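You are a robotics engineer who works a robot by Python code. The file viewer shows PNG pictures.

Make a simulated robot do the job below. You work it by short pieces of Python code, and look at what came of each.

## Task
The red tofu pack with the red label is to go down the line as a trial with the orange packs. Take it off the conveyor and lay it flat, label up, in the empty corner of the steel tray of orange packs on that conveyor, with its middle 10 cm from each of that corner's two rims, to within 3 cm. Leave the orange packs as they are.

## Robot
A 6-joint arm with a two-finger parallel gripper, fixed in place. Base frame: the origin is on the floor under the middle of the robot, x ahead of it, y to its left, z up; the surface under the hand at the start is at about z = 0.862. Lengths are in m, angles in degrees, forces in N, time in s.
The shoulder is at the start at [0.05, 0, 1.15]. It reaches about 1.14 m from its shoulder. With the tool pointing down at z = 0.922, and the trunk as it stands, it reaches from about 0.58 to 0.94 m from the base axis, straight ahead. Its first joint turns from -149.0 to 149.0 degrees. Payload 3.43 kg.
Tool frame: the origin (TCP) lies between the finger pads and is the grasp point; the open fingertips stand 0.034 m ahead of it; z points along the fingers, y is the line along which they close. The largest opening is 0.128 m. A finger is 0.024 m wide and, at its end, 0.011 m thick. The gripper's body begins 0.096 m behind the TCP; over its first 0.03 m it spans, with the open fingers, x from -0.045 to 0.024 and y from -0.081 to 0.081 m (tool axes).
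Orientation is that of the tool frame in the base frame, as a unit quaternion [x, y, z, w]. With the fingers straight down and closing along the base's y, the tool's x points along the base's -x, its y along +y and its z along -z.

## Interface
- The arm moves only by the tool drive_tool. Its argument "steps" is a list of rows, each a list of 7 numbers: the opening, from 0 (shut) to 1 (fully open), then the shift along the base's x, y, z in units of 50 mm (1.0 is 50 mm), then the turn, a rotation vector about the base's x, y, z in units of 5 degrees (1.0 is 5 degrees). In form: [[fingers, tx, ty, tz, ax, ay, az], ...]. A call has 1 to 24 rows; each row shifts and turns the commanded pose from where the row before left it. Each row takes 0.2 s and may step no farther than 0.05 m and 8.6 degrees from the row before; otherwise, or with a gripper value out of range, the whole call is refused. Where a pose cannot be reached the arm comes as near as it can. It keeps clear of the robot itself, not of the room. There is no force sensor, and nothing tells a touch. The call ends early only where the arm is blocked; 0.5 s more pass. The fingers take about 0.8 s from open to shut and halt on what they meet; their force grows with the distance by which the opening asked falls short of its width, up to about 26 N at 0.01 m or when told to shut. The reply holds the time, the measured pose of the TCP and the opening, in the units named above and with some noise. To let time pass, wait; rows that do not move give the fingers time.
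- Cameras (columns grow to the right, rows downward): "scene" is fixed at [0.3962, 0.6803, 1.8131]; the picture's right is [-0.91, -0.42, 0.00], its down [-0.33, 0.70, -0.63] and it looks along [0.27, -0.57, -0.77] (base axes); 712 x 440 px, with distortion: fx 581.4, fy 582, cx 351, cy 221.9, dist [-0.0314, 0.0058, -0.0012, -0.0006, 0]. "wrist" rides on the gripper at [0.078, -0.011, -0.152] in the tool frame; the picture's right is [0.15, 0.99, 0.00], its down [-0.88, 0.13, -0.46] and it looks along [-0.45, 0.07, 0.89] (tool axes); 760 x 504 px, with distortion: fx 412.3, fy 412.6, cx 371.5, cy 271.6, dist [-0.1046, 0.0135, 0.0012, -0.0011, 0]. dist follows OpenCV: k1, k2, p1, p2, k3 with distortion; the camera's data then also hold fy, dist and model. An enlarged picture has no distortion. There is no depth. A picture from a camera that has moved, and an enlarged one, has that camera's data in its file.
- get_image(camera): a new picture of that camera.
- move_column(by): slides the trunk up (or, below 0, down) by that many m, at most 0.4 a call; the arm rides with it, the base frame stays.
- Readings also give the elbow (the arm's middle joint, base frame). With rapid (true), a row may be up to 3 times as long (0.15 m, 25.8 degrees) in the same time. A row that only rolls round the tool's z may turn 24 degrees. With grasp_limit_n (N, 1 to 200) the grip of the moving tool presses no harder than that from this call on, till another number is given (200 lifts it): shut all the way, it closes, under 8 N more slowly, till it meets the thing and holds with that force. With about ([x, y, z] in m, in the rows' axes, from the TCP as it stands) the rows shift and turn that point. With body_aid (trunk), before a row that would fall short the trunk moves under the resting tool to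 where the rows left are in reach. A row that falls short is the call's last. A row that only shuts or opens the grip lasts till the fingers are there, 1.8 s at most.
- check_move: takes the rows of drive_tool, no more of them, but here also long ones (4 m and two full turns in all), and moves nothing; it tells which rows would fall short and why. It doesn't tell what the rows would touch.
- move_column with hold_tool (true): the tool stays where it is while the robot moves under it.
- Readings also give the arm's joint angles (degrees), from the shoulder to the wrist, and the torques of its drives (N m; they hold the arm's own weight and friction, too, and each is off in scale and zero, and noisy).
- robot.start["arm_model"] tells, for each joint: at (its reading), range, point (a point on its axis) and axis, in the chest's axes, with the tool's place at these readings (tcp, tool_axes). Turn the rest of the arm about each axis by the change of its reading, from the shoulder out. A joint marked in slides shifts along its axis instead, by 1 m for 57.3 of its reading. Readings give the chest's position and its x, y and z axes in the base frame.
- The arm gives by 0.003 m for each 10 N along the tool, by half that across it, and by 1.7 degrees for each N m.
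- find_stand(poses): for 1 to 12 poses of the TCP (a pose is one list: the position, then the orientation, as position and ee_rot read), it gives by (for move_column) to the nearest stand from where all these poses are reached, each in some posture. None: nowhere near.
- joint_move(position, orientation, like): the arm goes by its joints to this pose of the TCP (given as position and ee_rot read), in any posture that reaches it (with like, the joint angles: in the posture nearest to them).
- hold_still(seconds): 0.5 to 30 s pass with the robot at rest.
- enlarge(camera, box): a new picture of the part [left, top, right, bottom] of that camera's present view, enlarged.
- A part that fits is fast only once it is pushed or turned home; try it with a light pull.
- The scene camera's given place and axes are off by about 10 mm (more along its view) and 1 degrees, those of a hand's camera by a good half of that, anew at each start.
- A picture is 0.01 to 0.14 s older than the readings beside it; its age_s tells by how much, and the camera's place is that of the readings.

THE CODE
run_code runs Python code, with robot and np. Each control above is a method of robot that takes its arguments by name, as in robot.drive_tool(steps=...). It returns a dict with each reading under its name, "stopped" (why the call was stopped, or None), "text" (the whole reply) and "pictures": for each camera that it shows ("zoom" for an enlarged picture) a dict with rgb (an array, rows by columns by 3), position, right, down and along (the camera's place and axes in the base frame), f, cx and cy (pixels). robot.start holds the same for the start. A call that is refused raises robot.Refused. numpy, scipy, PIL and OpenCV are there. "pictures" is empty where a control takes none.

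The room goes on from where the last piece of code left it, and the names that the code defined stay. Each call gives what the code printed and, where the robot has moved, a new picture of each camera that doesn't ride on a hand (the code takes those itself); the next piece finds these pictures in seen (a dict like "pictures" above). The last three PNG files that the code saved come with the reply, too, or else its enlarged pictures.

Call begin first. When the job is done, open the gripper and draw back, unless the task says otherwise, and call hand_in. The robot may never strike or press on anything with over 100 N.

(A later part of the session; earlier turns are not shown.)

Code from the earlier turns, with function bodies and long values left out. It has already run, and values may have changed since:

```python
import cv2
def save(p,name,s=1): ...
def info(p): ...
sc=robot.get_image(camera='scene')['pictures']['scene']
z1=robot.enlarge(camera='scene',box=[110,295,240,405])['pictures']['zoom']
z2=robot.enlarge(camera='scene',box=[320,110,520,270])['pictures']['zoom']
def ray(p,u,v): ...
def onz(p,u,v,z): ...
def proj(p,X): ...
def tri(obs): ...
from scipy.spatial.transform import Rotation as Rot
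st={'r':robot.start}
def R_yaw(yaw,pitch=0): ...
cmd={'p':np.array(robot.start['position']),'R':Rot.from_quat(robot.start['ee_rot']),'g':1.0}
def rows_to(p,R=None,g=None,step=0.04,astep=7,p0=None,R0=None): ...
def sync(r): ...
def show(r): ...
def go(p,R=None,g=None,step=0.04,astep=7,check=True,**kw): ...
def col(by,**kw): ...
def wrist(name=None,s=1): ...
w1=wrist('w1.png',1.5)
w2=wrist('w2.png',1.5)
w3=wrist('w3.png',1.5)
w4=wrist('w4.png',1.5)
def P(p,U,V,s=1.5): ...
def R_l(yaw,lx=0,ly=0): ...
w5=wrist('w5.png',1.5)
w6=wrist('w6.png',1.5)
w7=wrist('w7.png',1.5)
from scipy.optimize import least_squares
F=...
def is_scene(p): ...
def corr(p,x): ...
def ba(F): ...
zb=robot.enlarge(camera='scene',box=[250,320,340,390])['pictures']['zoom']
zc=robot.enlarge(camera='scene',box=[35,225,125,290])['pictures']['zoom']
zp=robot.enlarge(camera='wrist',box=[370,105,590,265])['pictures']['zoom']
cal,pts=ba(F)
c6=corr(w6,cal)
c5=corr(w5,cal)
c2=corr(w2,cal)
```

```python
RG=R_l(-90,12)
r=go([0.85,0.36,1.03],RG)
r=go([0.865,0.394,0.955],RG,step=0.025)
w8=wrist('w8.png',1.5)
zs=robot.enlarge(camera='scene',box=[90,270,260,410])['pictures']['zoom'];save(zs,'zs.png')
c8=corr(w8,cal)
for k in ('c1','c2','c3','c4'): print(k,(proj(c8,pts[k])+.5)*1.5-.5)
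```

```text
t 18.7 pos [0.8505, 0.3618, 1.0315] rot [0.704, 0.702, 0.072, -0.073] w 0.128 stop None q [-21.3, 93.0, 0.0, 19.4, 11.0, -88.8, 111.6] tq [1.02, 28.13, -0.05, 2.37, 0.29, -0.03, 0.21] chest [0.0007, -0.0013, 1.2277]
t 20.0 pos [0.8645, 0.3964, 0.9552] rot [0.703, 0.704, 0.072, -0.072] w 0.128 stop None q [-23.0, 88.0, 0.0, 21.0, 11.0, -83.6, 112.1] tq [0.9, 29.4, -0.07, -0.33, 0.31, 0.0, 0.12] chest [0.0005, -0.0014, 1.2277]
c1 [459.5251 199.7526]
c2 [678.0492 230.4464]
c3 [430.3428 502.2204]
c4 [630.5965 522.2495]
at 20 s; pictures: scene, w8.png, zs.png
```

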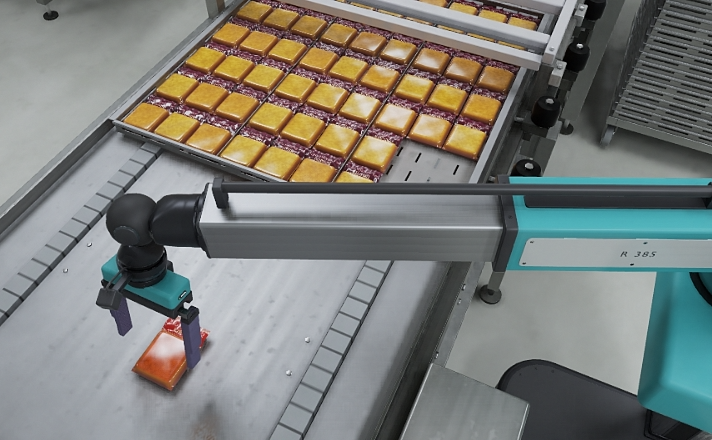

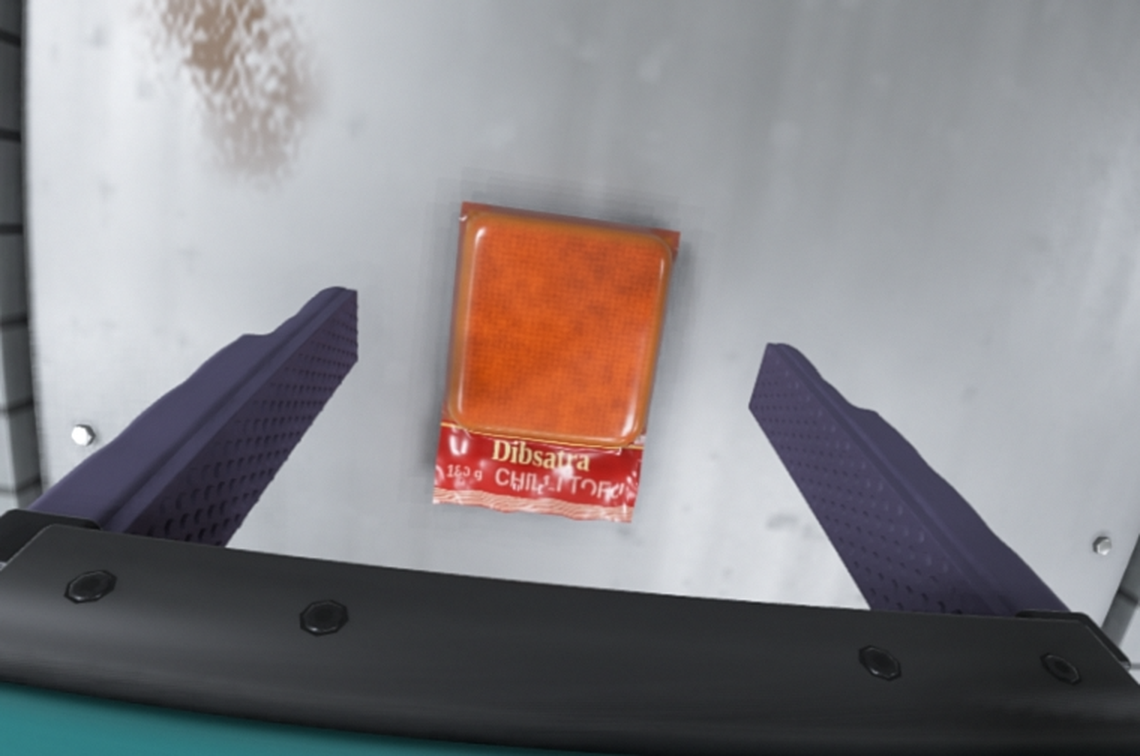

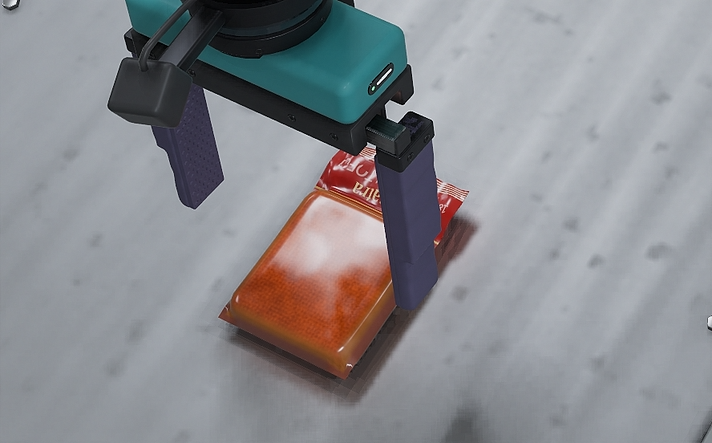

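```python
r=st['r'];Rt=Rot.from_quat(r['ee_rot'])
for sx in (1,-1):
  for sy in (1,-1):
    print(sx,sy,(proj(c8,np.array(r['position'])+Rt.apply([sx*0.012,sy*0.064,0.034]))+.5)*1.5-.5)
print(tri([(c8,*P(c8,82,434)[1:]),(corr(zb,cal),318,333)]),tri([(c8,*P(c8,1102,545)[1:]),(corr(zc,cal),255,305),(c5,*P(c5,1071,426)[1:])]))
r=go([0.8655,0.393,0.915],RG,step=0.012)
r=go([0.8655,0.393,0.904],RG,step=0.005)
w9=wrist('w9.png',1.5)
zs=robot.enlarge(camera='scene',box=[90,270,260,410])['pictures']['zoom'];save(zs,'zs.png')
```

```text
1 1 [757.4708 331.8277]
1 -1 [358.5338 280.5825]
-1 1 [738.7262 398.0138]
-1 -1 [358.5377 351.8995]
(array([0.6638, 0.33  , 0.8678]), [0.0001, 0.0001]) (array([1.1646, 0.327 , 0.8635]), [0.0008, 0.0017, 0.001])
t 21.3 pos [0.8656, 0.3941, 0.918] rot [0.702, 0.704, 0.077, -0.07] w 0.128 stop None q [-22.9, 85.5, 0.0, 21.0, 10.9, -80.6, 111.4] tq [0.96, 24.39, 0.02, -0.41, 0.24, -0.31, 0.21] chest [0.0002, -0.0016, 1.2278]
t 22.5 pos [0.865, 0.394, 0.9098] rot [0.702, 0.704, 0.083, -0.063] w 0.128 stop None q [-23.0, 85.0, 0.0, 20.8, 10.6, -79.2, 111.3] tq [0.12, 16.06, -0.02, -0.55, 0.12, -0.96, 0.2] chest [-0.0018, -0.0003, 1.2269]
at 22 s; pictures: scene, w9.png, zs.png
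```

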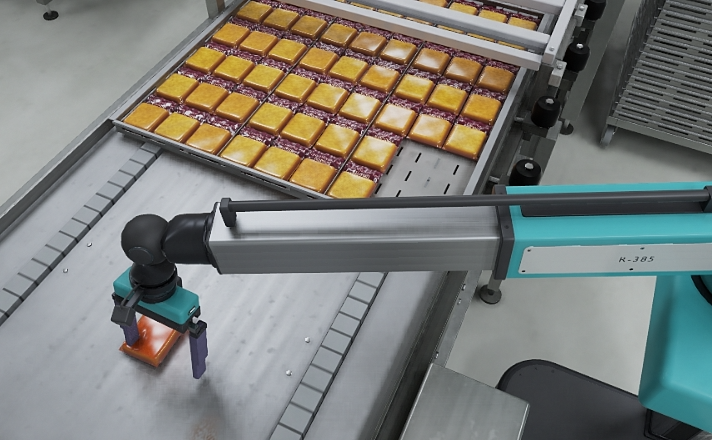

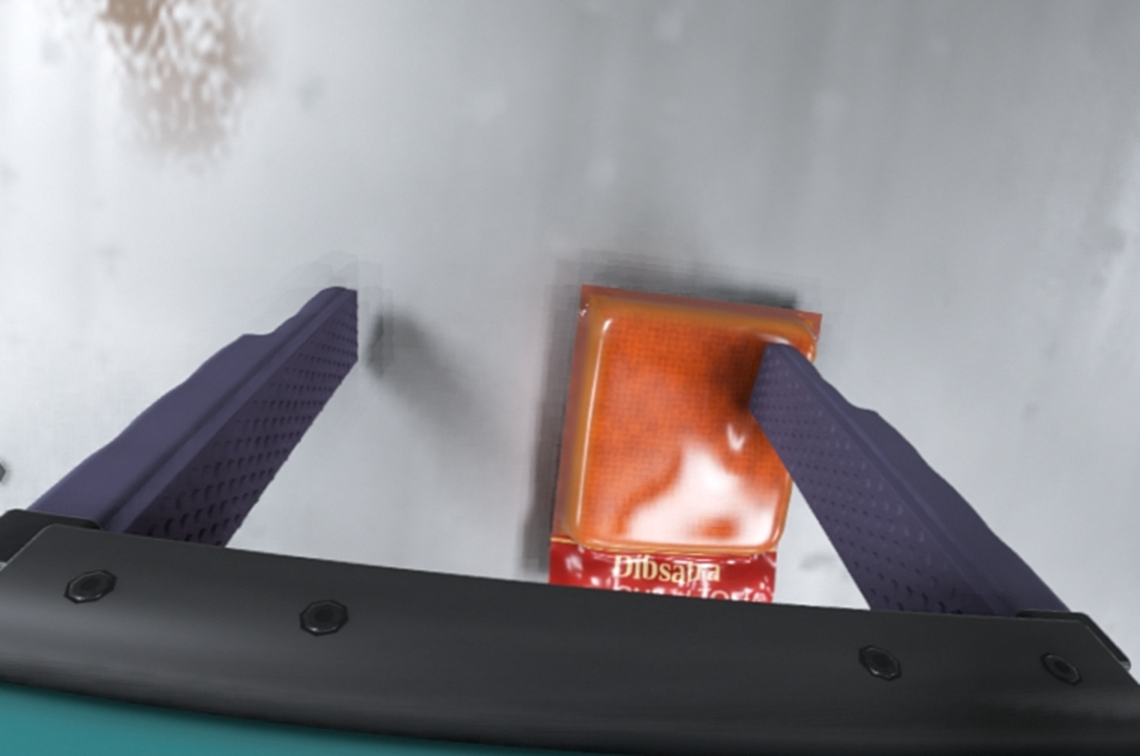

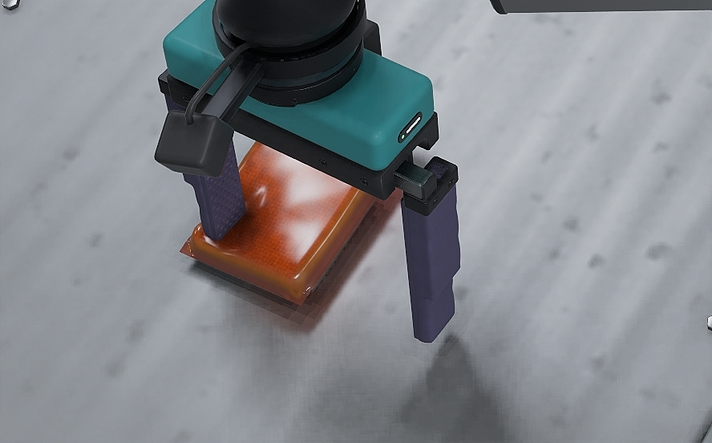

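```python
r=go([0.8655,0.393,0.97],RG,step=0.02)
w10=wrist('w10.png',1.5)
zs=robot.enlarge(camera='scene',box=[90,270,260,410])['pictures']['zoom'];save(zs,'zs.png')
r=robot.hold_still(seconds=2);show(r)
w11=wrist('w11.png',1.5)
```

```text
t 23.6 pos [0.8671, 0.3941, 0.9705] rot [0.702, 0.704, 0.072, -0.073] w 0.128 stop None q [-22.8, 89.0, 0.0, 21.0, 11.0, -84.5, 112.1] tq [0.75, 28.55, -0.14, 0.75, 0.31, -0.18, 0.14] chest [-0.0015, -0.0001, 1.2279]
t 25.6 pos [0.8672, 0.3941, 0.9704] rot [0.702, 0.704, 0.072, -0.073] w 0.128 stop None q [-22.8, 89.0, 0.0, 21.0, 11.0, -84.5, 112.1] tq [0.96, 28.83, 0.12, 0.93, 0.29, -0.08, 0.11] chest [-0.0015, -0.0002, 1.2279]
at 26 s; pictures: scene, w10.png, zs.png, w11.png
```

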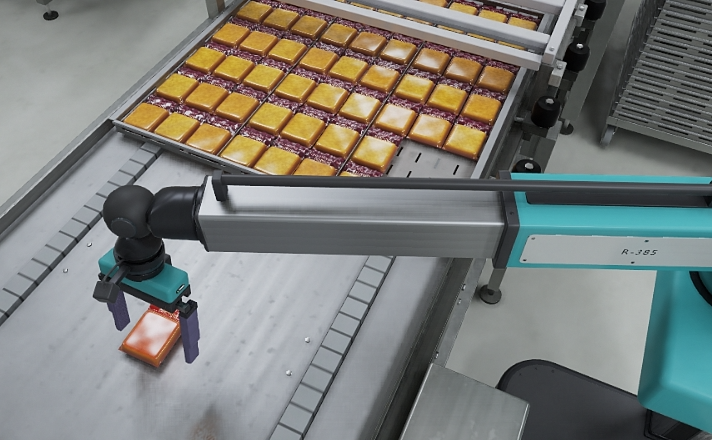

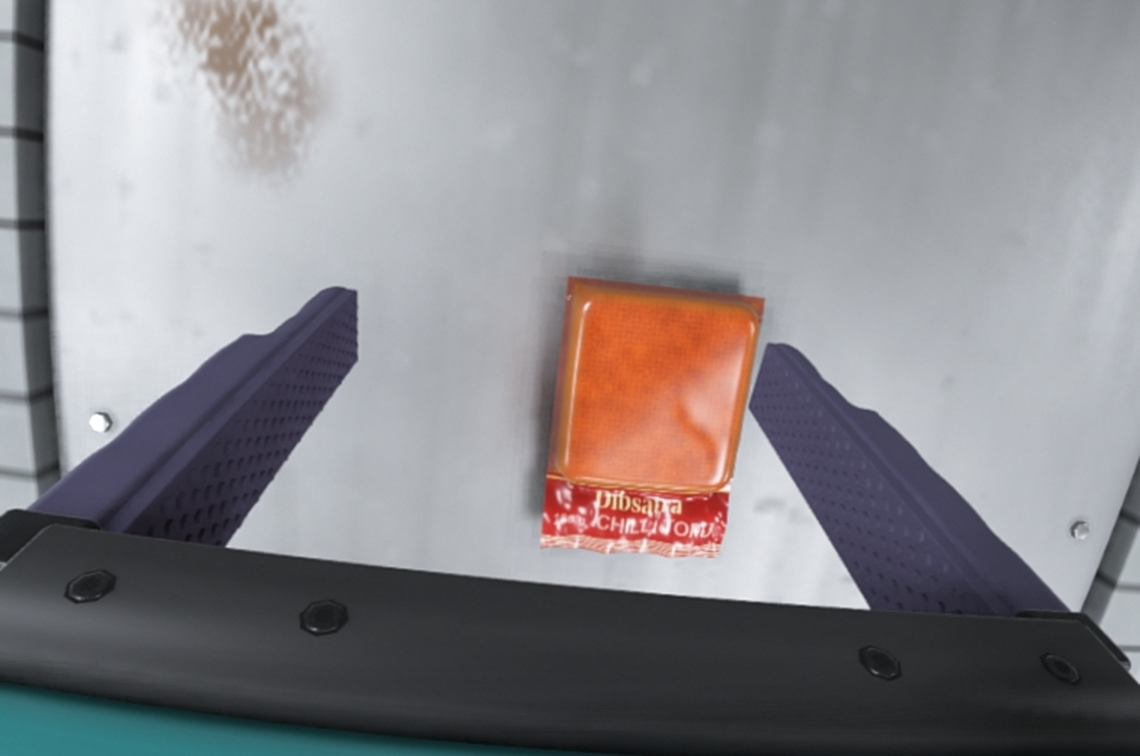

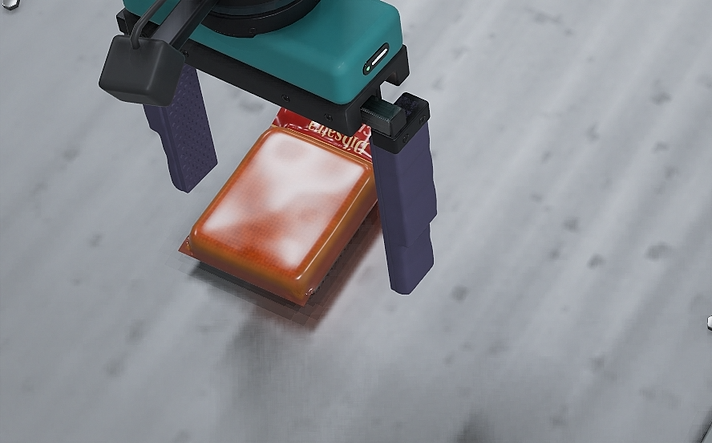

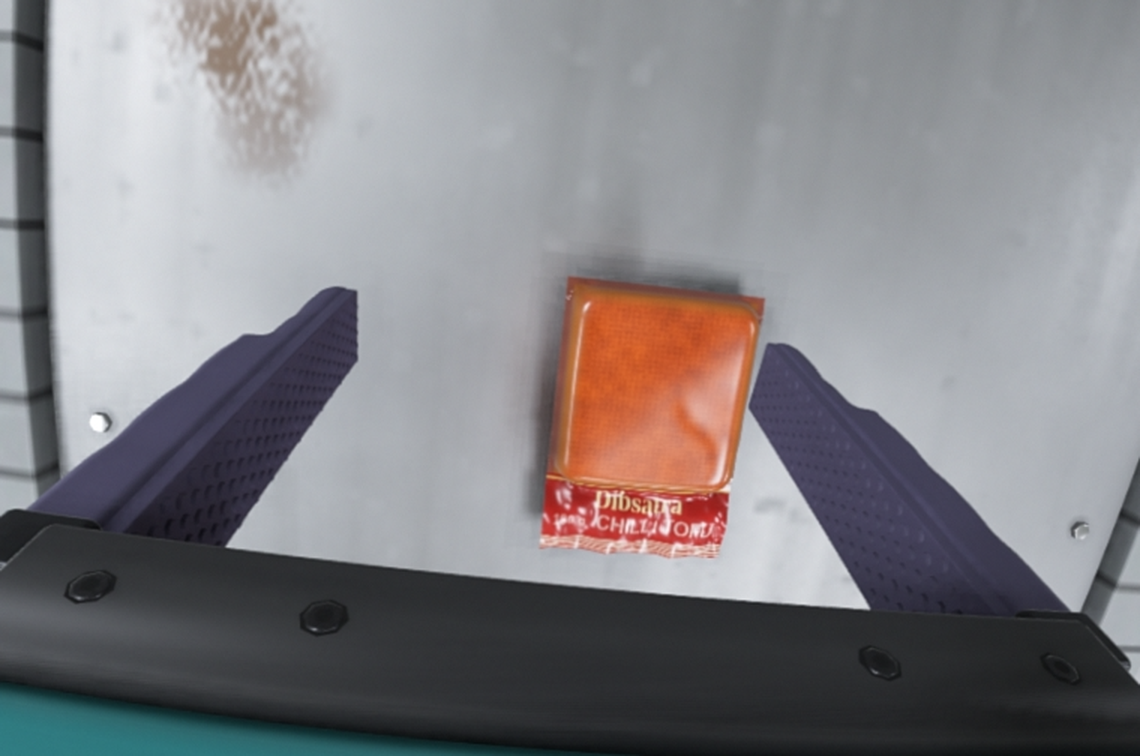

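```python
c11=corr(w11,cal);czs=corr(zs,cal)
N={'c1':(568,276),'c2':(765,298),'c3':(540,547),'c4':(719,557)}
Q={k:onz(c11,*P(c11,*uv)[1:],pts[k][2]) for k,uv in N.items()}
for k in Q: print(k,Q[k],Q[k]-pts[k])
print(tri([P(c11,568,276),(czs,304,305)]),tri([P(c11,765,298),(czs,178,251)]))
ctr=np.mean(list(Q.values()),0);ax=(Q['c1']+Q['c2']-Q['c3']-Q['c4']);ax[2]=0;ax/=np.linalg.norm(ax)
print(ctr,np.degrees(np.arctan2(-ax[0],ax[1])))
blk=ctr+ax*0.014;print('block',blk)
for lx in (12,15,18,21,24,27):
  for ly in (0,-3):
    p=[blk[0],blk[1]-0.02*np.sin(np.radians(lx)),0.902]
    print(lx,ly,robot.check_move(steps=rows_to(p,R_l(-90,lx,ly),step=5,astep=400))['text'][:120])
```

```text
c1 [0.8696 0.4213 0.8802] [ 0.0459 -0.024   0.    ]
c2 [0.9528 0.4235 0.8802] [ 0.0461 -0.0216  0.    ]
c3 [0.8727 0.3027 0.8857] [ 0.0491 -0.0234  0.    ]
c4 [0.9553 0.3055 0.8839] [ 0.0483 -0.0206  0.    ]
(array([0.8694, 0.4207, 0.8795]), [0.0006, 0.0006]) (array([0.9529, 0.4232, 0.8789]), [0.0005, 0.0005])
[0.9126 0.3633 0.8825] 1.3452639744797257
block [0.9123 0.3773 0.8825]
12 0 would fall short: row 1 (row 1: joint 3 at its end (1 is at the shoulder); short by 0.054 m and 0.0 degrees; no clear po
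12 -3 would fall short: row 1 (row 1: joint 3 at its end (1 is at the shoulder); short by 0.043 m and 1.0 degrees; no clear po
15 0 would fall short: row 1 (row 1: joint 3 at its end (1 is at the shoulder); short by 0.052 m and 2.0 degrees; no clear po
15 -3 would fall short: row 1 (row 1: joint 3 at its end (1 is at the shoulder); short by 0.032 m and 1.0 degrees; no clear po
18 0 would fall short: row 1 (row 1: joint 3 at its end (1 is at the shoulder); short by 0.043 m and 3.0 degrees; no clear po
18 -3 would fall short: row 1 (row 1: joint 3 at its end (1 is at the shoulder); short by 0.022 m and 2.0 degrees; no clear po
21 0 would fall short: row 1 (row 1: joint 3 at its end (1 is at the shoulder); short by 0.04 m and 4.0 degrees; no clear pos
21 -3 would fall short: row 1 (row 1: joint 3 at its end (1 is at the shoulder); short by 0.011 m and 1.0 degrees; the last po
24 0 would fall short: row 1 (row 1: joint 3 at its end (1 is at the shoulder); short by 0.032 m and 4.0 degrees; no clear po
24 -3 every row is in reach
27 0 would fall short: row 1 (row 1: joint 3 at its end (1 is at the shoulder); short by 0.022 m and 4.0 degrees; no clear po
27 -3 every row is in reach
at 26 s; pictures: scene
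```

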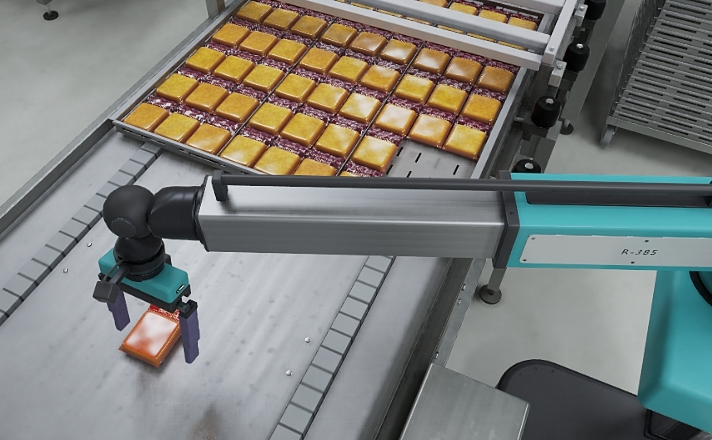

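```python
r=go([0.865,0.37,1.0],RG,step=0.02)
r=col(-0.085,hold_tool=True)
RG=R_l(-89,27,-1)
G=np.array([0.912,0.365,0.902])
print(robot.check_move(steps=rows_to(G,RG))['text'])
r=go(G+[0,0,0.055],RG,step=0.02,astep=5)
def blob(p):
    hsv=cv2.cvtColor(p['rgb'].astype(np.uint8),cv2.COLOR_RGB2HSV)
    m=((hsv[...,0]>=5)&(hsv[...,0]<=20)&(hsv[...,1]>130)&(hsv[...,2]>90)).astype(np.uint8)
    m=cv2.morphologyEx(m,cv2.MORPH_OPEN,np.ones((5,5)))
    cs,_=cv2.findContours(m,cv2.RETR_EXTERNAL,cv2.CHAIN_APPROX_NONE)
    c=cv2.convexHull(max(cs,key=cv2.contourArea))[:,0]
    q=corr(p,cal)
    X=np.array([onz(q,u,v,0.882)[:2] for u,v in c])
    return X.min(0),X.max(0),(X.min(0)+X.max(0))/2
w12=wrist('w12.png',1.5)
print(blob(w11),blob(w12))
zs=robot.enlarge(camera='scene',box=[80,260,250,400])['pictures']['zoom'];save(zs,'zs.png')
```

```text
t 26.5 pos [0.8651, 0.3726, 0.9999] rot [0.702, 0.704, 0.072, -0.073] w 0.128 stop None q [-21.5, 90.9, 0.0, 20.4, 11.1, -86.7, 111.2] tq [1.06, 28.4, 0.26, 0.81, 0.2, -0.12, 0.11] chest [-0.0015, -0.0001, 1.2279]
t 28.6 pos [0.865, 0.3726, 0.9997] rot [0.702, 0.705, 0.071, -0.073] w 0.128 stop None q [-21.5, 96.4, 0.0, 20.7, 11.0, -92.0, 112.2] tq [1.19, 28.43, -0.14, 3.58, 0.24, -0.03, 0.07] chest [-0.0003, 0.0012, 1.1438]
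every row is in reach
t 29.8 pos [0.9131, 0.3641, 0.9585] rot [0.682, 0.692, 0.175, -0.159] w 0.128 stop None q [-16.3, 92.1, 0.0, 21.5, 26.1, -83.4, 104.4] tq [0.72, 28.83, 0.07, 2.27, 0.48, 0.01, 0.2] chest [-0.0005, 0.0011, 1.1438]
(array([0.8707, 0.3327]), array([0.9526, 0.4223]), array([0.9117, 0.3775])) (array([0.8706, 0.3327]), array([0.9516, 0.4213]), array([0.9111, 0.377 ]))
at 30 s; pictures: scene, w12.png, zs.png
```

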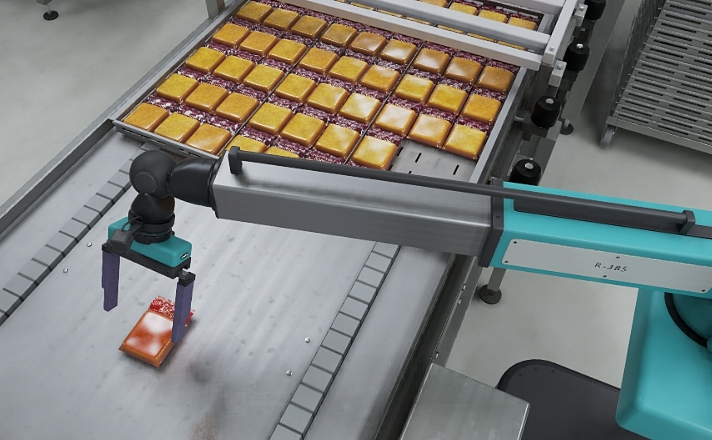

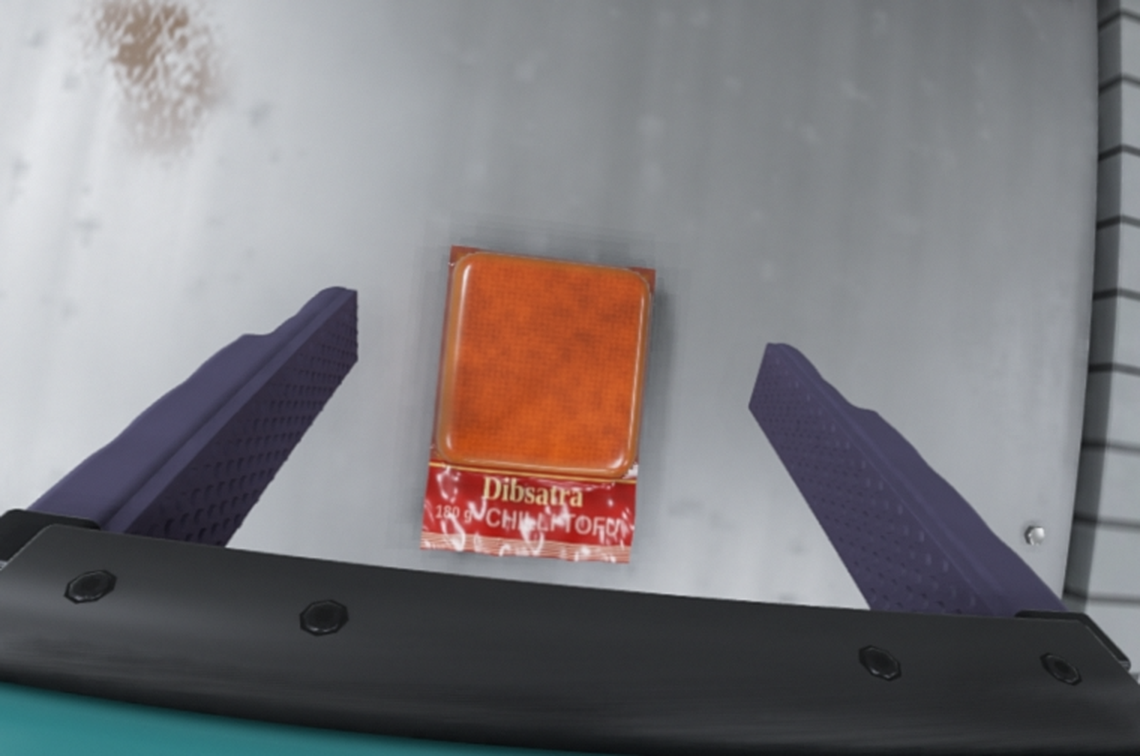

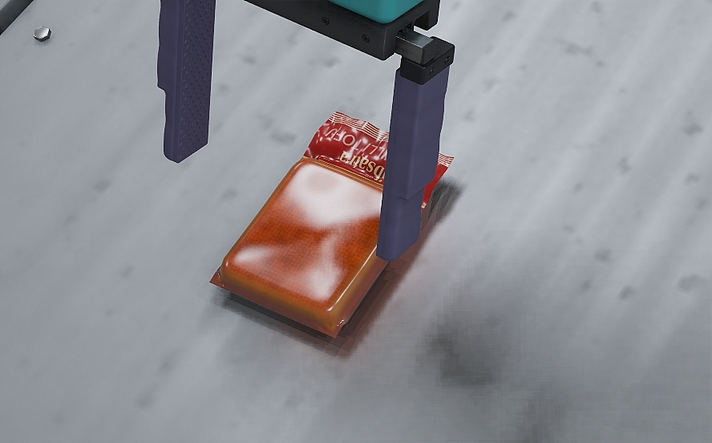

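```python
G=np.array([0.911,0.366,0.902])
for dz in (0.04,0.028,0.015,0.006,0.0):
    r=go(G+[0,0,dz],RG,step=0.007)
    wi=wrist();b=blob(wi);print(dz,b[2])
    if r is None or np.linalg.norm(b[2]-[0.9115,0.377])>0.008 or r['joint torques'][1]<26.5: print('halt');break
w13=wi;save(wi,'w13.png',1.5)
zs=robot.enlarge(camera='scene',box=[80,260,250,400])['pictures']['zoom'];save(zs,'zs.png')
```

```text
t 30.8 pos [0.9129, 0.3644, 0.9437] rot [0.682, 0.692, 0.175, -0.159] w 0.128 stop None q [-16.3, 91.1, 0.0, 21.4, 26.0, -82.6, 104.0] tq [1.2, 29.28, 0.27, 0.86, 0.56, -0.04, 0.09] chest [-0.0003, 0.0011, 1.1438]
0.04 [0.9135 0.3755]
t 31.5 pos [0.9118, 0.3654, 0.9301] rot [0.682, 0.692, 0.175, -0.159] w 0.128 stop None q [-16.4, 90.4, 0.0, 21.4, 26.1, -81.8, 103.8] tq [0.9, 29.53, -0.26, 1.13, 0.64, 0.07, 0.07] chest [-0.0003, 0.0012, 1.1438]
0.028 [0.9141 0.3755]
t 32.3 pos [0.9123, 0.3647, 0.9163] rot [0.682, 0.692, 0.175, -0.159] w 0.128 stop None q [-16.3, 89.5, 0.0, 21.4, 26.1, -81.1, 103.3] tq [1.26, 29.13, 0.09, 0.03, 0.65, 0.03, 0.09] chest [-0.0003, 0.0011, 1.1438]
0.015 [0.9111 0.3755]
t 33.2 pos [0.9119, 0.3645, 0.9077] rot [0.682, 0.692, 0.175, -0.159] w 0.128 stop None q [-16.4, 88.9, 0.0, 21.4, 26.2, -80.5, 103.1] tq [1.13, 29.21, 0.14, 0.91, 0.5, -0.02, 0.11] chest [-0.0003, 0.0011, 1.1438]
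0.006 [0.9128 0.3751]
t 33.8 pos [0.9114, 0.3657, 0.9028] rot [0.682, 0.692, 0.175, -0.159] w 0.128 stop None q [-16.5, 88.6, 0.0, 21.4, 26.2, -80.2, 103.0] tq [1.28, 29.11, -0.26, 0.29, 0.57, -0.03, 0.11] chest [-0.0003, 0.0012, 1.1438]
0.0 [0.9114 0.3747]
at 34 s; pictures: scene, w13.png, zs.png
```

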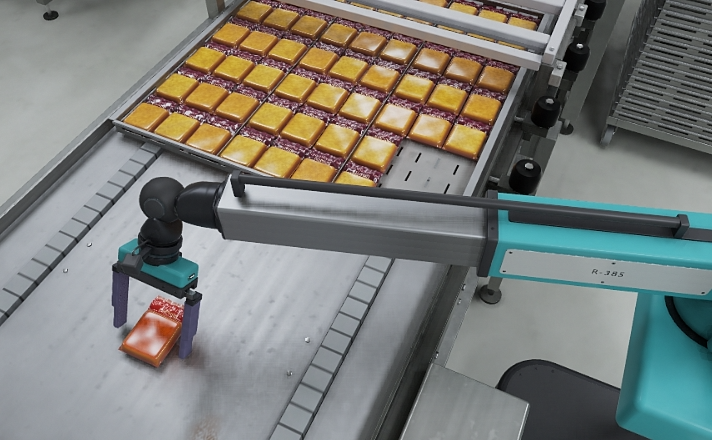

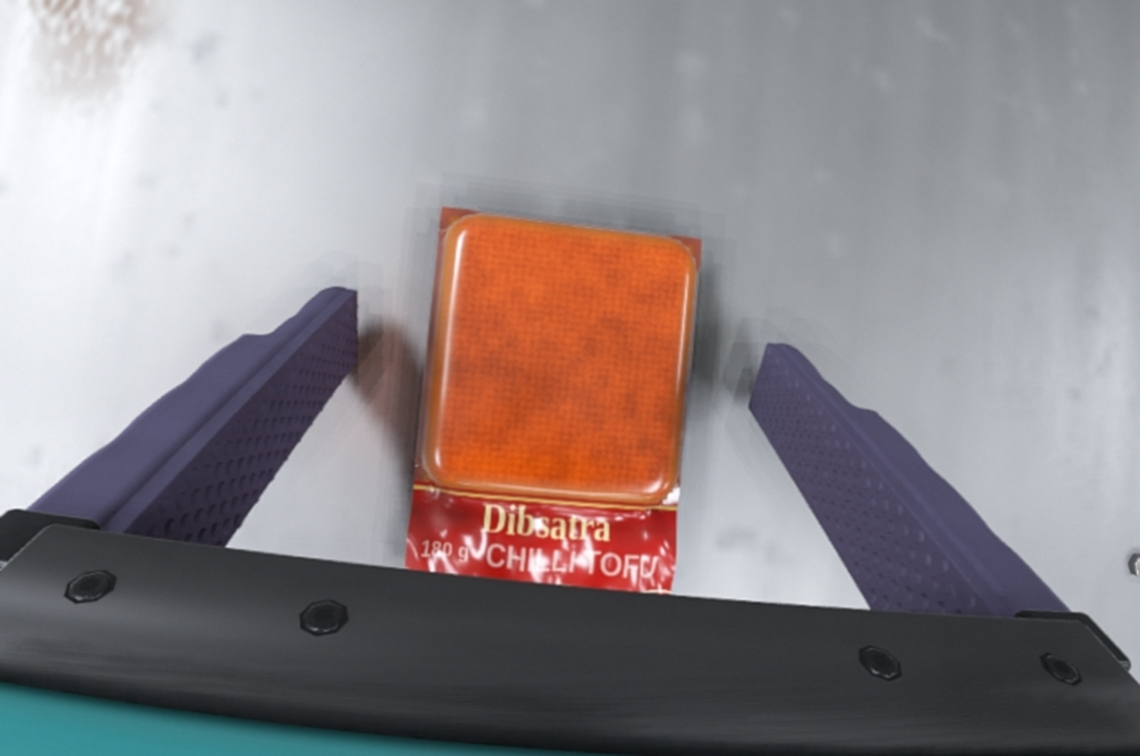

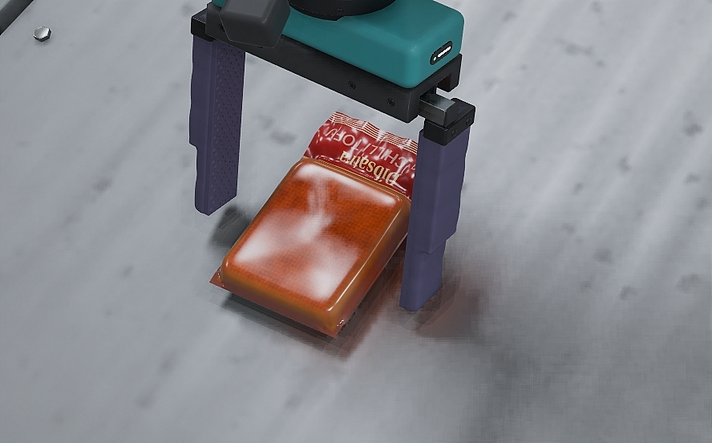

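```python
G=np.array([0.911,0.366,0.9007])
r=go(G,RG,step=0.007)
r=robot.drive_tool(steps=[[0,0,0,0,0,0,0]]*4,grasp_limit_n=12);cmd['g']=0.0;show(r)
r=robot.hold_still(seconds=0.6);show(r);rg=r
w14=wrist('w14.png',1.5)
zs=robot.enlarge(camera='scene',box=[80,260,250,400])['pictures']['zoom'];save(zs,'zs.png')
```

```text
t 34.4 pos [0.9097, 0.3661, 0.9019] rot [0.682, 0.692, 0.175, -0.159] w 0.128 stop None q [-16.5, 88.5, 0.0, 21.4, 26.2, -80.1, 103.0] tq [0.51, 29.15, -0.07, -0.1, 0.57, -0.05, 0.13] chest [-0.0003, 0.0011, 1.1438]
t 38.6 pos [0.9104, 0.3655, 0.9015] rot [0.682, 0.691, 0.176, -0.159] w 0.0705 stop None q [-16.4, 88.5, 0.0, 21.4, 26.2, -80.0, 102.9] tq [0.9, 29.27, 0.28, 0.18, 0.46, -0.04, 0.15] chest [-0.0004, 0.0011, 1.1438]
t 39.2 pos [0.9104, 0.3655, 0.9015] rot [0.682, 0.691, 0.176, -0.159] w 0.0705 stop None q [-16.4, 88.5, 0.0, 21.4, 26.2, -80.0, 102.9] tq [1.07, 28.88, -0.13, 0.55, 0.47, -0.09, 0.12] chest [-0.0004, 0.0011, 1.1438]
at 39 s; pictures: scene, w14.png, zs.png
```

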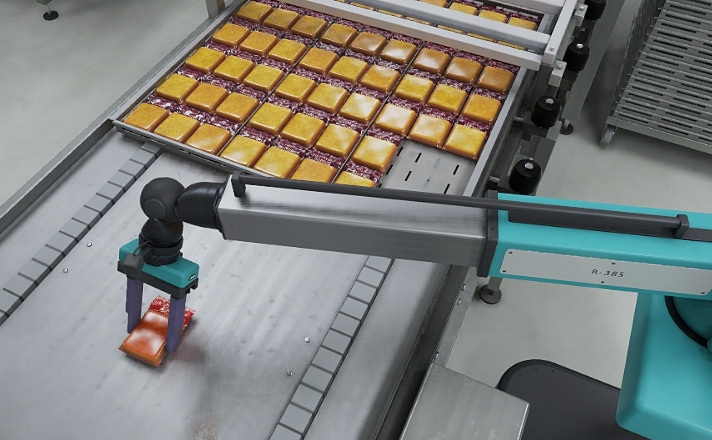

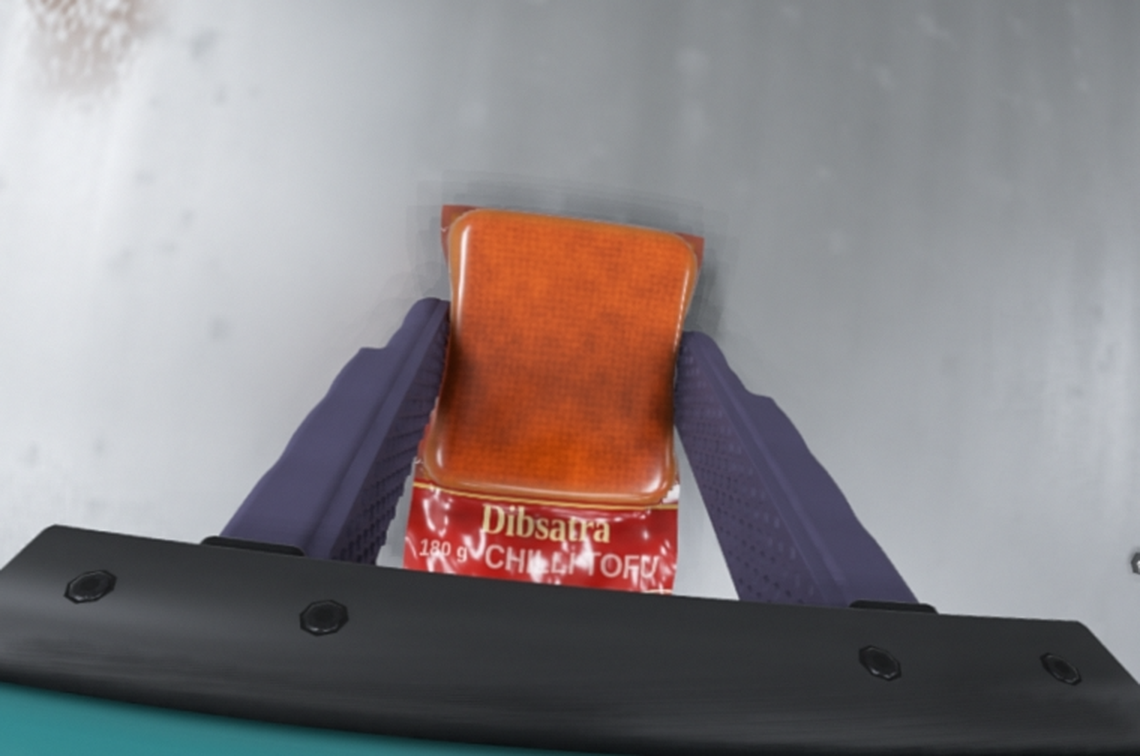

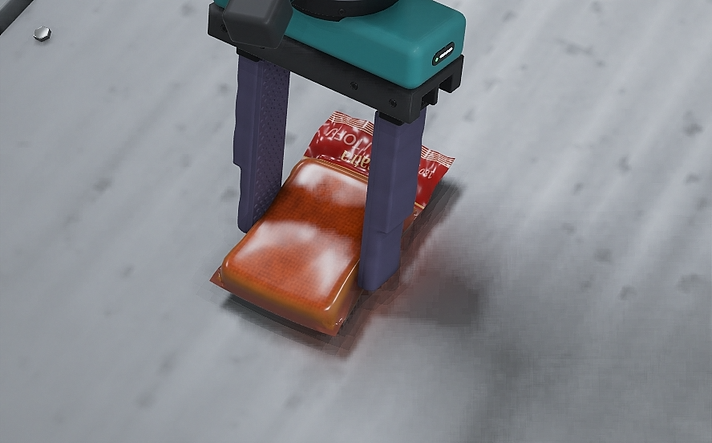

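```python
r=go(G+[0,0,0.02],RG,step=0.005)
r=robot.hold_still(seconds=1);show(r)
w15=wrist('w15.png',1.5)
zs=robot.enlarge(camera='scene',box=[80,260,250,400])['pictures']['zoom'];save(zs,'zs.png')
```

```text
t 40.7 pos [0.9119, 0.3662, 0.9219] rot [0.683, 0.692, 0.175, -0.158] w 0.0702 stop None q [-16.4, 89.8, 0.0, 21.4, 26.1, -81.2, 103.5] tq [0.64, 31.29, 0.2, 0.77, 0.74, -0.06, 0.14] chest [-0.0001, 0.0012, 1.1438]
t 41.7 pos [0.9118, 0.3663, 0.9216] rot [0.683, 0.692, 0.175, -0.158] w 0.0702 stop None q [-16.4, 89.8, 0.0, 21.4, 26.1, -81.2, 103.5] tq [0.86, 31.47, 0.12, 0.85, 0.76, -0.04, 0.11] chest [-0.0002, 0.0012, 1.1438]
at 42 s; pictures: scene, w15.png, zs.png
```

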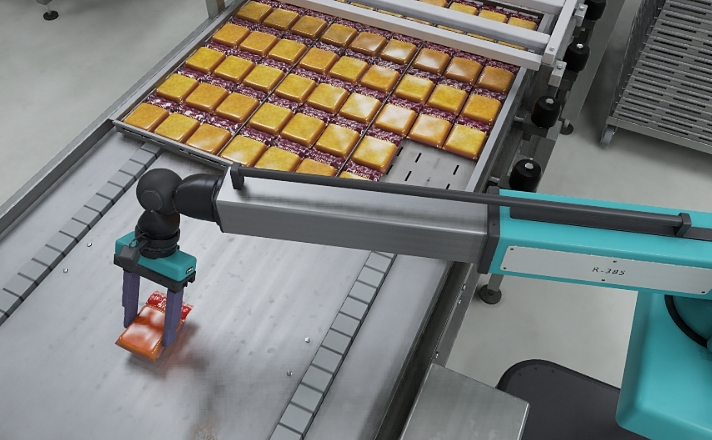

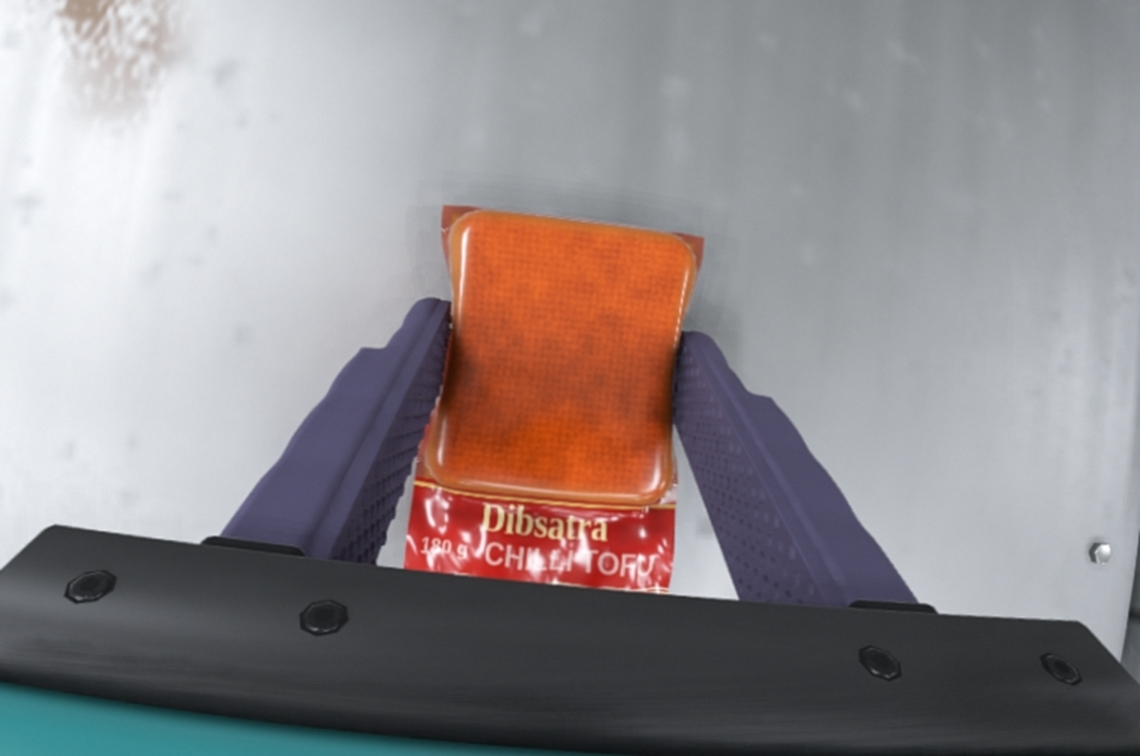

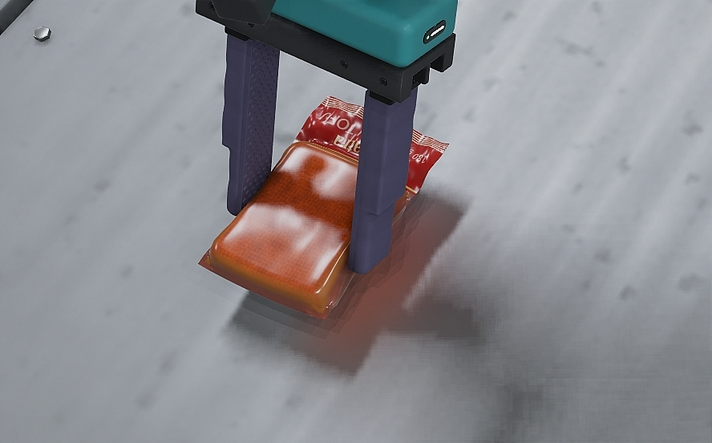

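```python
r=col(0.08)
RP=Rot.from_euler('z',-1.3,degrees=True)*RG
T=np.array([0.6075,-0.1335,0.9165])
r=go([0.80,0.25,1.0],RP,step=0.02)
r=go([T[0],T[1],0.99],RP,step=0.025)
w16=wrist('w16.png',1.5)
zs=robot.enlarge(camera='scene',box=[320,110,520,270])['pictures']['zoom'];save(zs,'zs.png')
```

```text
t 43.2 pos [0.911, 0.3649, 1.0001] rot [0.683, 0.692, 0.175, -0.158] w 0.0702 stop None q [-16.4, 89.8, 0.0, 21.4, 26.1, -81.2, 103.5] tq [1.12, 31.88, -0.08, 0.42, 0.71, -0.08, 0.16] chest [0.0004, -0.0006, 1.2227]
t 45.2 pos [0.7987, 0.2516, 1.0019] rot [0.686, 0.688, 0.175, -0.158] w 0.0702 stop None q [-10.5, 89.9, 0.0, 13.6, 26.7, -83.8, 98.8] tq [0.38, 27.5, -0.02, 0.94, 0.73, -0.1, 0.16] chest [0.0003, -0.0007, 1.2228]
t 49.6 pos [0.6088, -0.1333, 0.9919] rot [0.686, 0.689, 0.174, -0.158] w 0.0702 stop None q [23.9, 88.9, 0.0, 4.9, 25.5, -98.5, 67.6] tq [1.05, 21.67, -0.03, 0.22, 0.75, -0.52, 0.09] chest [0.0003, -0.0008, 1.2228]
at 50 s; pictures: scene, w16.png, zs.png
```

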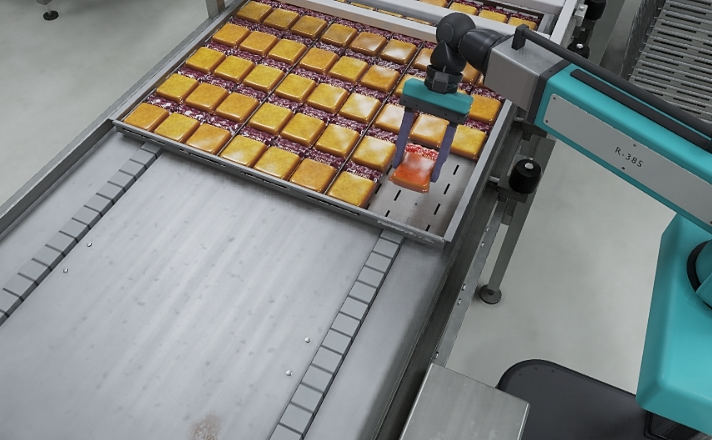

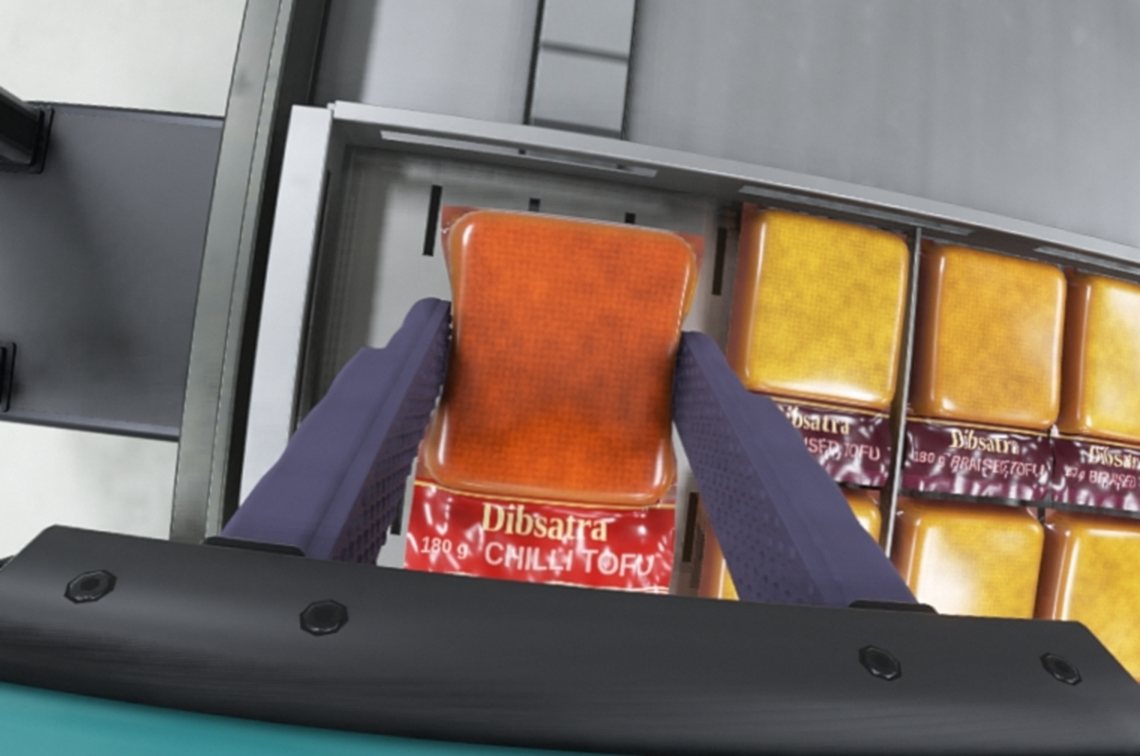

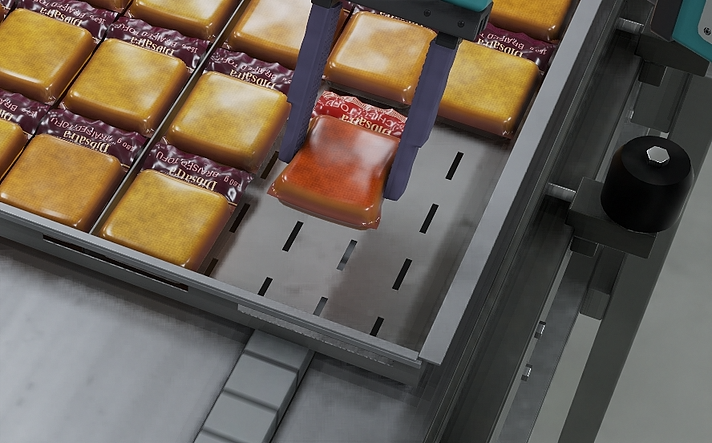

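```python
c16=corr(w16,cal)
print(onz(c16,*P(c16,292,105)[1:],0.908),onz(c16,*P(c16,432,220)[1:],0.877),onz(c16,*P(c16,347,146)[1:],0.877))
r=go(T+[0,0,0.03],RP,step=0.012)
for dz in (0.012,0.006,0.003,0.0,-0.002,-0.004):
    r=go(T+[0,0,dz],RP,step=0.005)
    tq=np.mean([r['joint torques'][1]]+[robot.hold_still(seconds=0.5)['joint torques'][1] for i in range(2)]);print(dz,tq)
    if dz==0.012: tq0=tq
    if tq<tq0-1.0: break
w17=wrist('w17.png',1.5)
zs=robot.enlarge(camera='scene',box=[320,110,520,270])['pictures']['zoom'];save(zs,'zs.png')
```

```text
[ 0.494  -0.0268  0.908 ] [ 0.5529 -0.0591  0.877 ] [ 0.5097 -0.0292  0.877 ]
t 50.8 pos [0.608, -0.134, 0.9472] rot [0.686, 0.688, 0.174, -0.158] w 0.0702 stop None q [24.1, 84.7, 0.0, 5.0, 25.3, -94.7, 65.6] tq [0.45, 20.88, -0.11, -1.85, 0.72, -0.46, 0.12] chest [0.0002, -0.0007, 1.2228]
t 52.0 pos [0.6069, -0.1342, 0.9289] rot [0.686, 0.689, 0.174, -0.159] w 0.0702 stop None q [24.0, 83.0, 0.0, 5.1, 25.3, -93.2, 64.9] tq [0.78, 20.98, -0.05, -2.69, 0.72, -0.42, 0.08] chest [0.0003, -0.0007, 1.2228]
0.012 21.333333333333332
t 53.9 pos [0.6073, -0.1331, 0.9223] rot [0.686, 0.689, 0.174, -0.159] w 0.0701 stop None q [24.0, 82.4, 0.0, 5.2, 25.3, -92.7, 64.6] tq [0.91, 21.52, -0.01, -3.12, 0.73, -0.45, 0.17] chest [0.0003, -0.0007, 1.2228]
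0.006 21.416666666666668
t 55.6 pos [0.6081, -0.1333, 0.9194] rot [0.686, 0.689, 0.174, -0.159] w 0.0701 stop None q [24.0, 82.1, 0.0, 5.2, 25.3, -92.4, 64.5] tq [1.06, 21.15, -0.13, -2.73, 0.7, -0.44, 0.14] chest [0.0003, -0.0007, 1.2228]
0.003 21.343333333333334
t 57.2 pos [0.6077, -0.1342, 0.9175] rot [0.686, 0.689, 0.174, -0.159] w 0.0702 stop None q [24.0, 81.9, 0.0, 5.2, 25.3, -92.2, 64.4] tq [1.25, 20.07, 0.23, -2.28, 0.55, -0.32, 0.09] chest [0.0002, -0.0007, 1.2228]
0.0 20.063333333333333
at 59 s; pictures: scene, w17.png, zs.png
```

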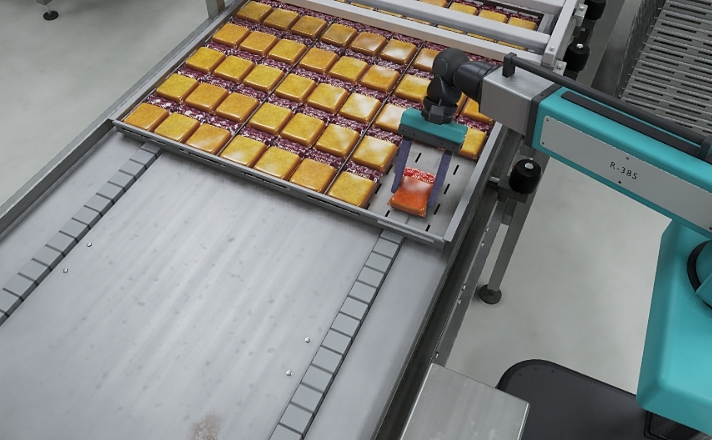

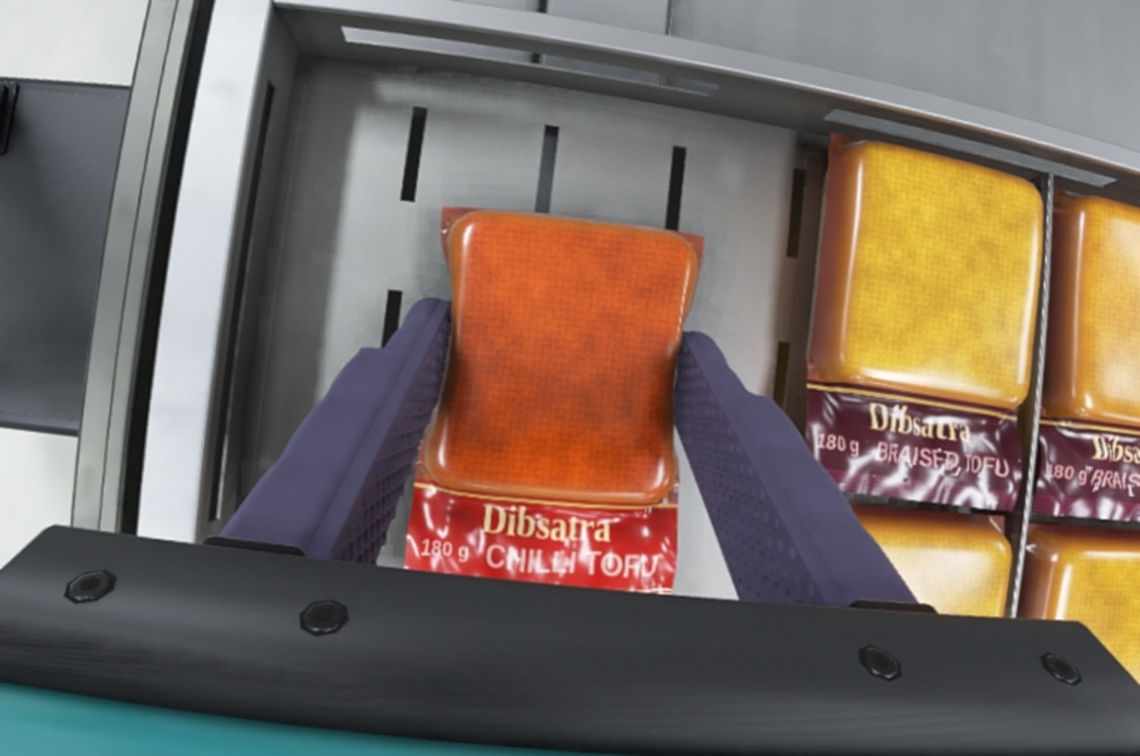

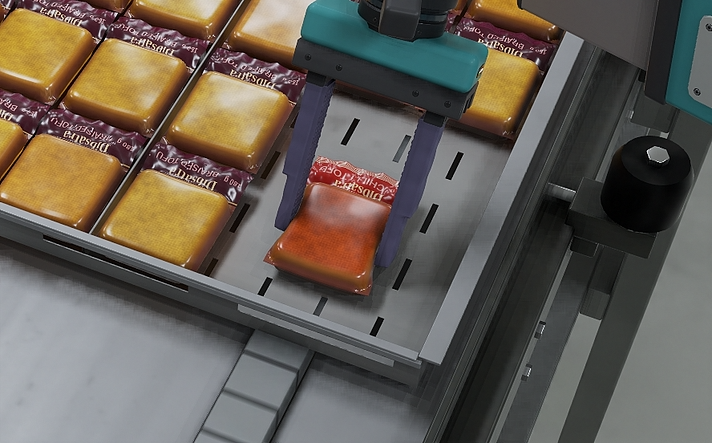

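```python
r=robot.drive_tool(steps=[[g,0,0,0,0,0,0] for g in (0.62,0.7,0.82,0.82)]);cmd['g']=0.82;show(r)
r=robot.hold_still(seconds=0.6);show(r)
w18=wrist('w18.png',1.5)
if r['gripper_width']>0.098:
    r=go(T+[0,0,0.04],RP,step=0.01)
    r=go([0.62,-0.12,1.02],RP,step=0.02,g=1.0)
    w19=wrist('w19.png',1.5)
    zs=robot.enlarge(camera='scene',box=[320,110,520,270])['pictures']['zoom'];save(zs,'zs.png')
```

```text
t 62.1 pos [0.607, -0.1329, 0.9169] rot [0.686, 0.689, 0.174, -0.159] w 0.1047 stop None q [24.0, 81.8, 0.0, 5.2, 25.2, -92.2, 64.4] tq [0.9, 19.84, -0.14, -2.65, 0.51, -0.38, 0.1] chest [0.0002, -0.0007, 1.2228]
t 62.7 pos [0.6069, -0.1329, 0.9169] rot [0.686, 0.689, 0.174, -0.159] w 0.1047 stop None q [24.0, 81.8, 0.0, 5.2, 25.2, -92.2, 64.4] tq [1.21, 19.89, 0.23, -2.92, 0.55, -0.42, 0.11] chest [0.0002, -0.0007, 1.2228]
t 64.1 pos [0.6065, -0.1337, 0.9585] rot [0.686, 0.689, 0.174, -0.158] w 0.1047 stop None q [24.0, 85.7, 0.0, 4.9, 25.3, -95.6, 66.1] tq [1.17, 19.58, 0.23, -1.43, 0.64, -0.4, 0.12] chest [0.0002, -0.0007, 1.2228]
t 65.3 pos [0.619, -0.1192, 1.022] rot [0.686, 0.688, 0.174, -0.158] w 0.1277 stop None q [22.3, 91.7, 0.0, 5.1, 25.9, -100.3, 70.2] tq [1.72, 20.81, 0.36, 2.03, 0.67, -0.43, 0.13] chest [0.0001, -0.0007, 1.2228]
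at 65 s; pictures: scene, w18.png, w19.png, zs.png
```

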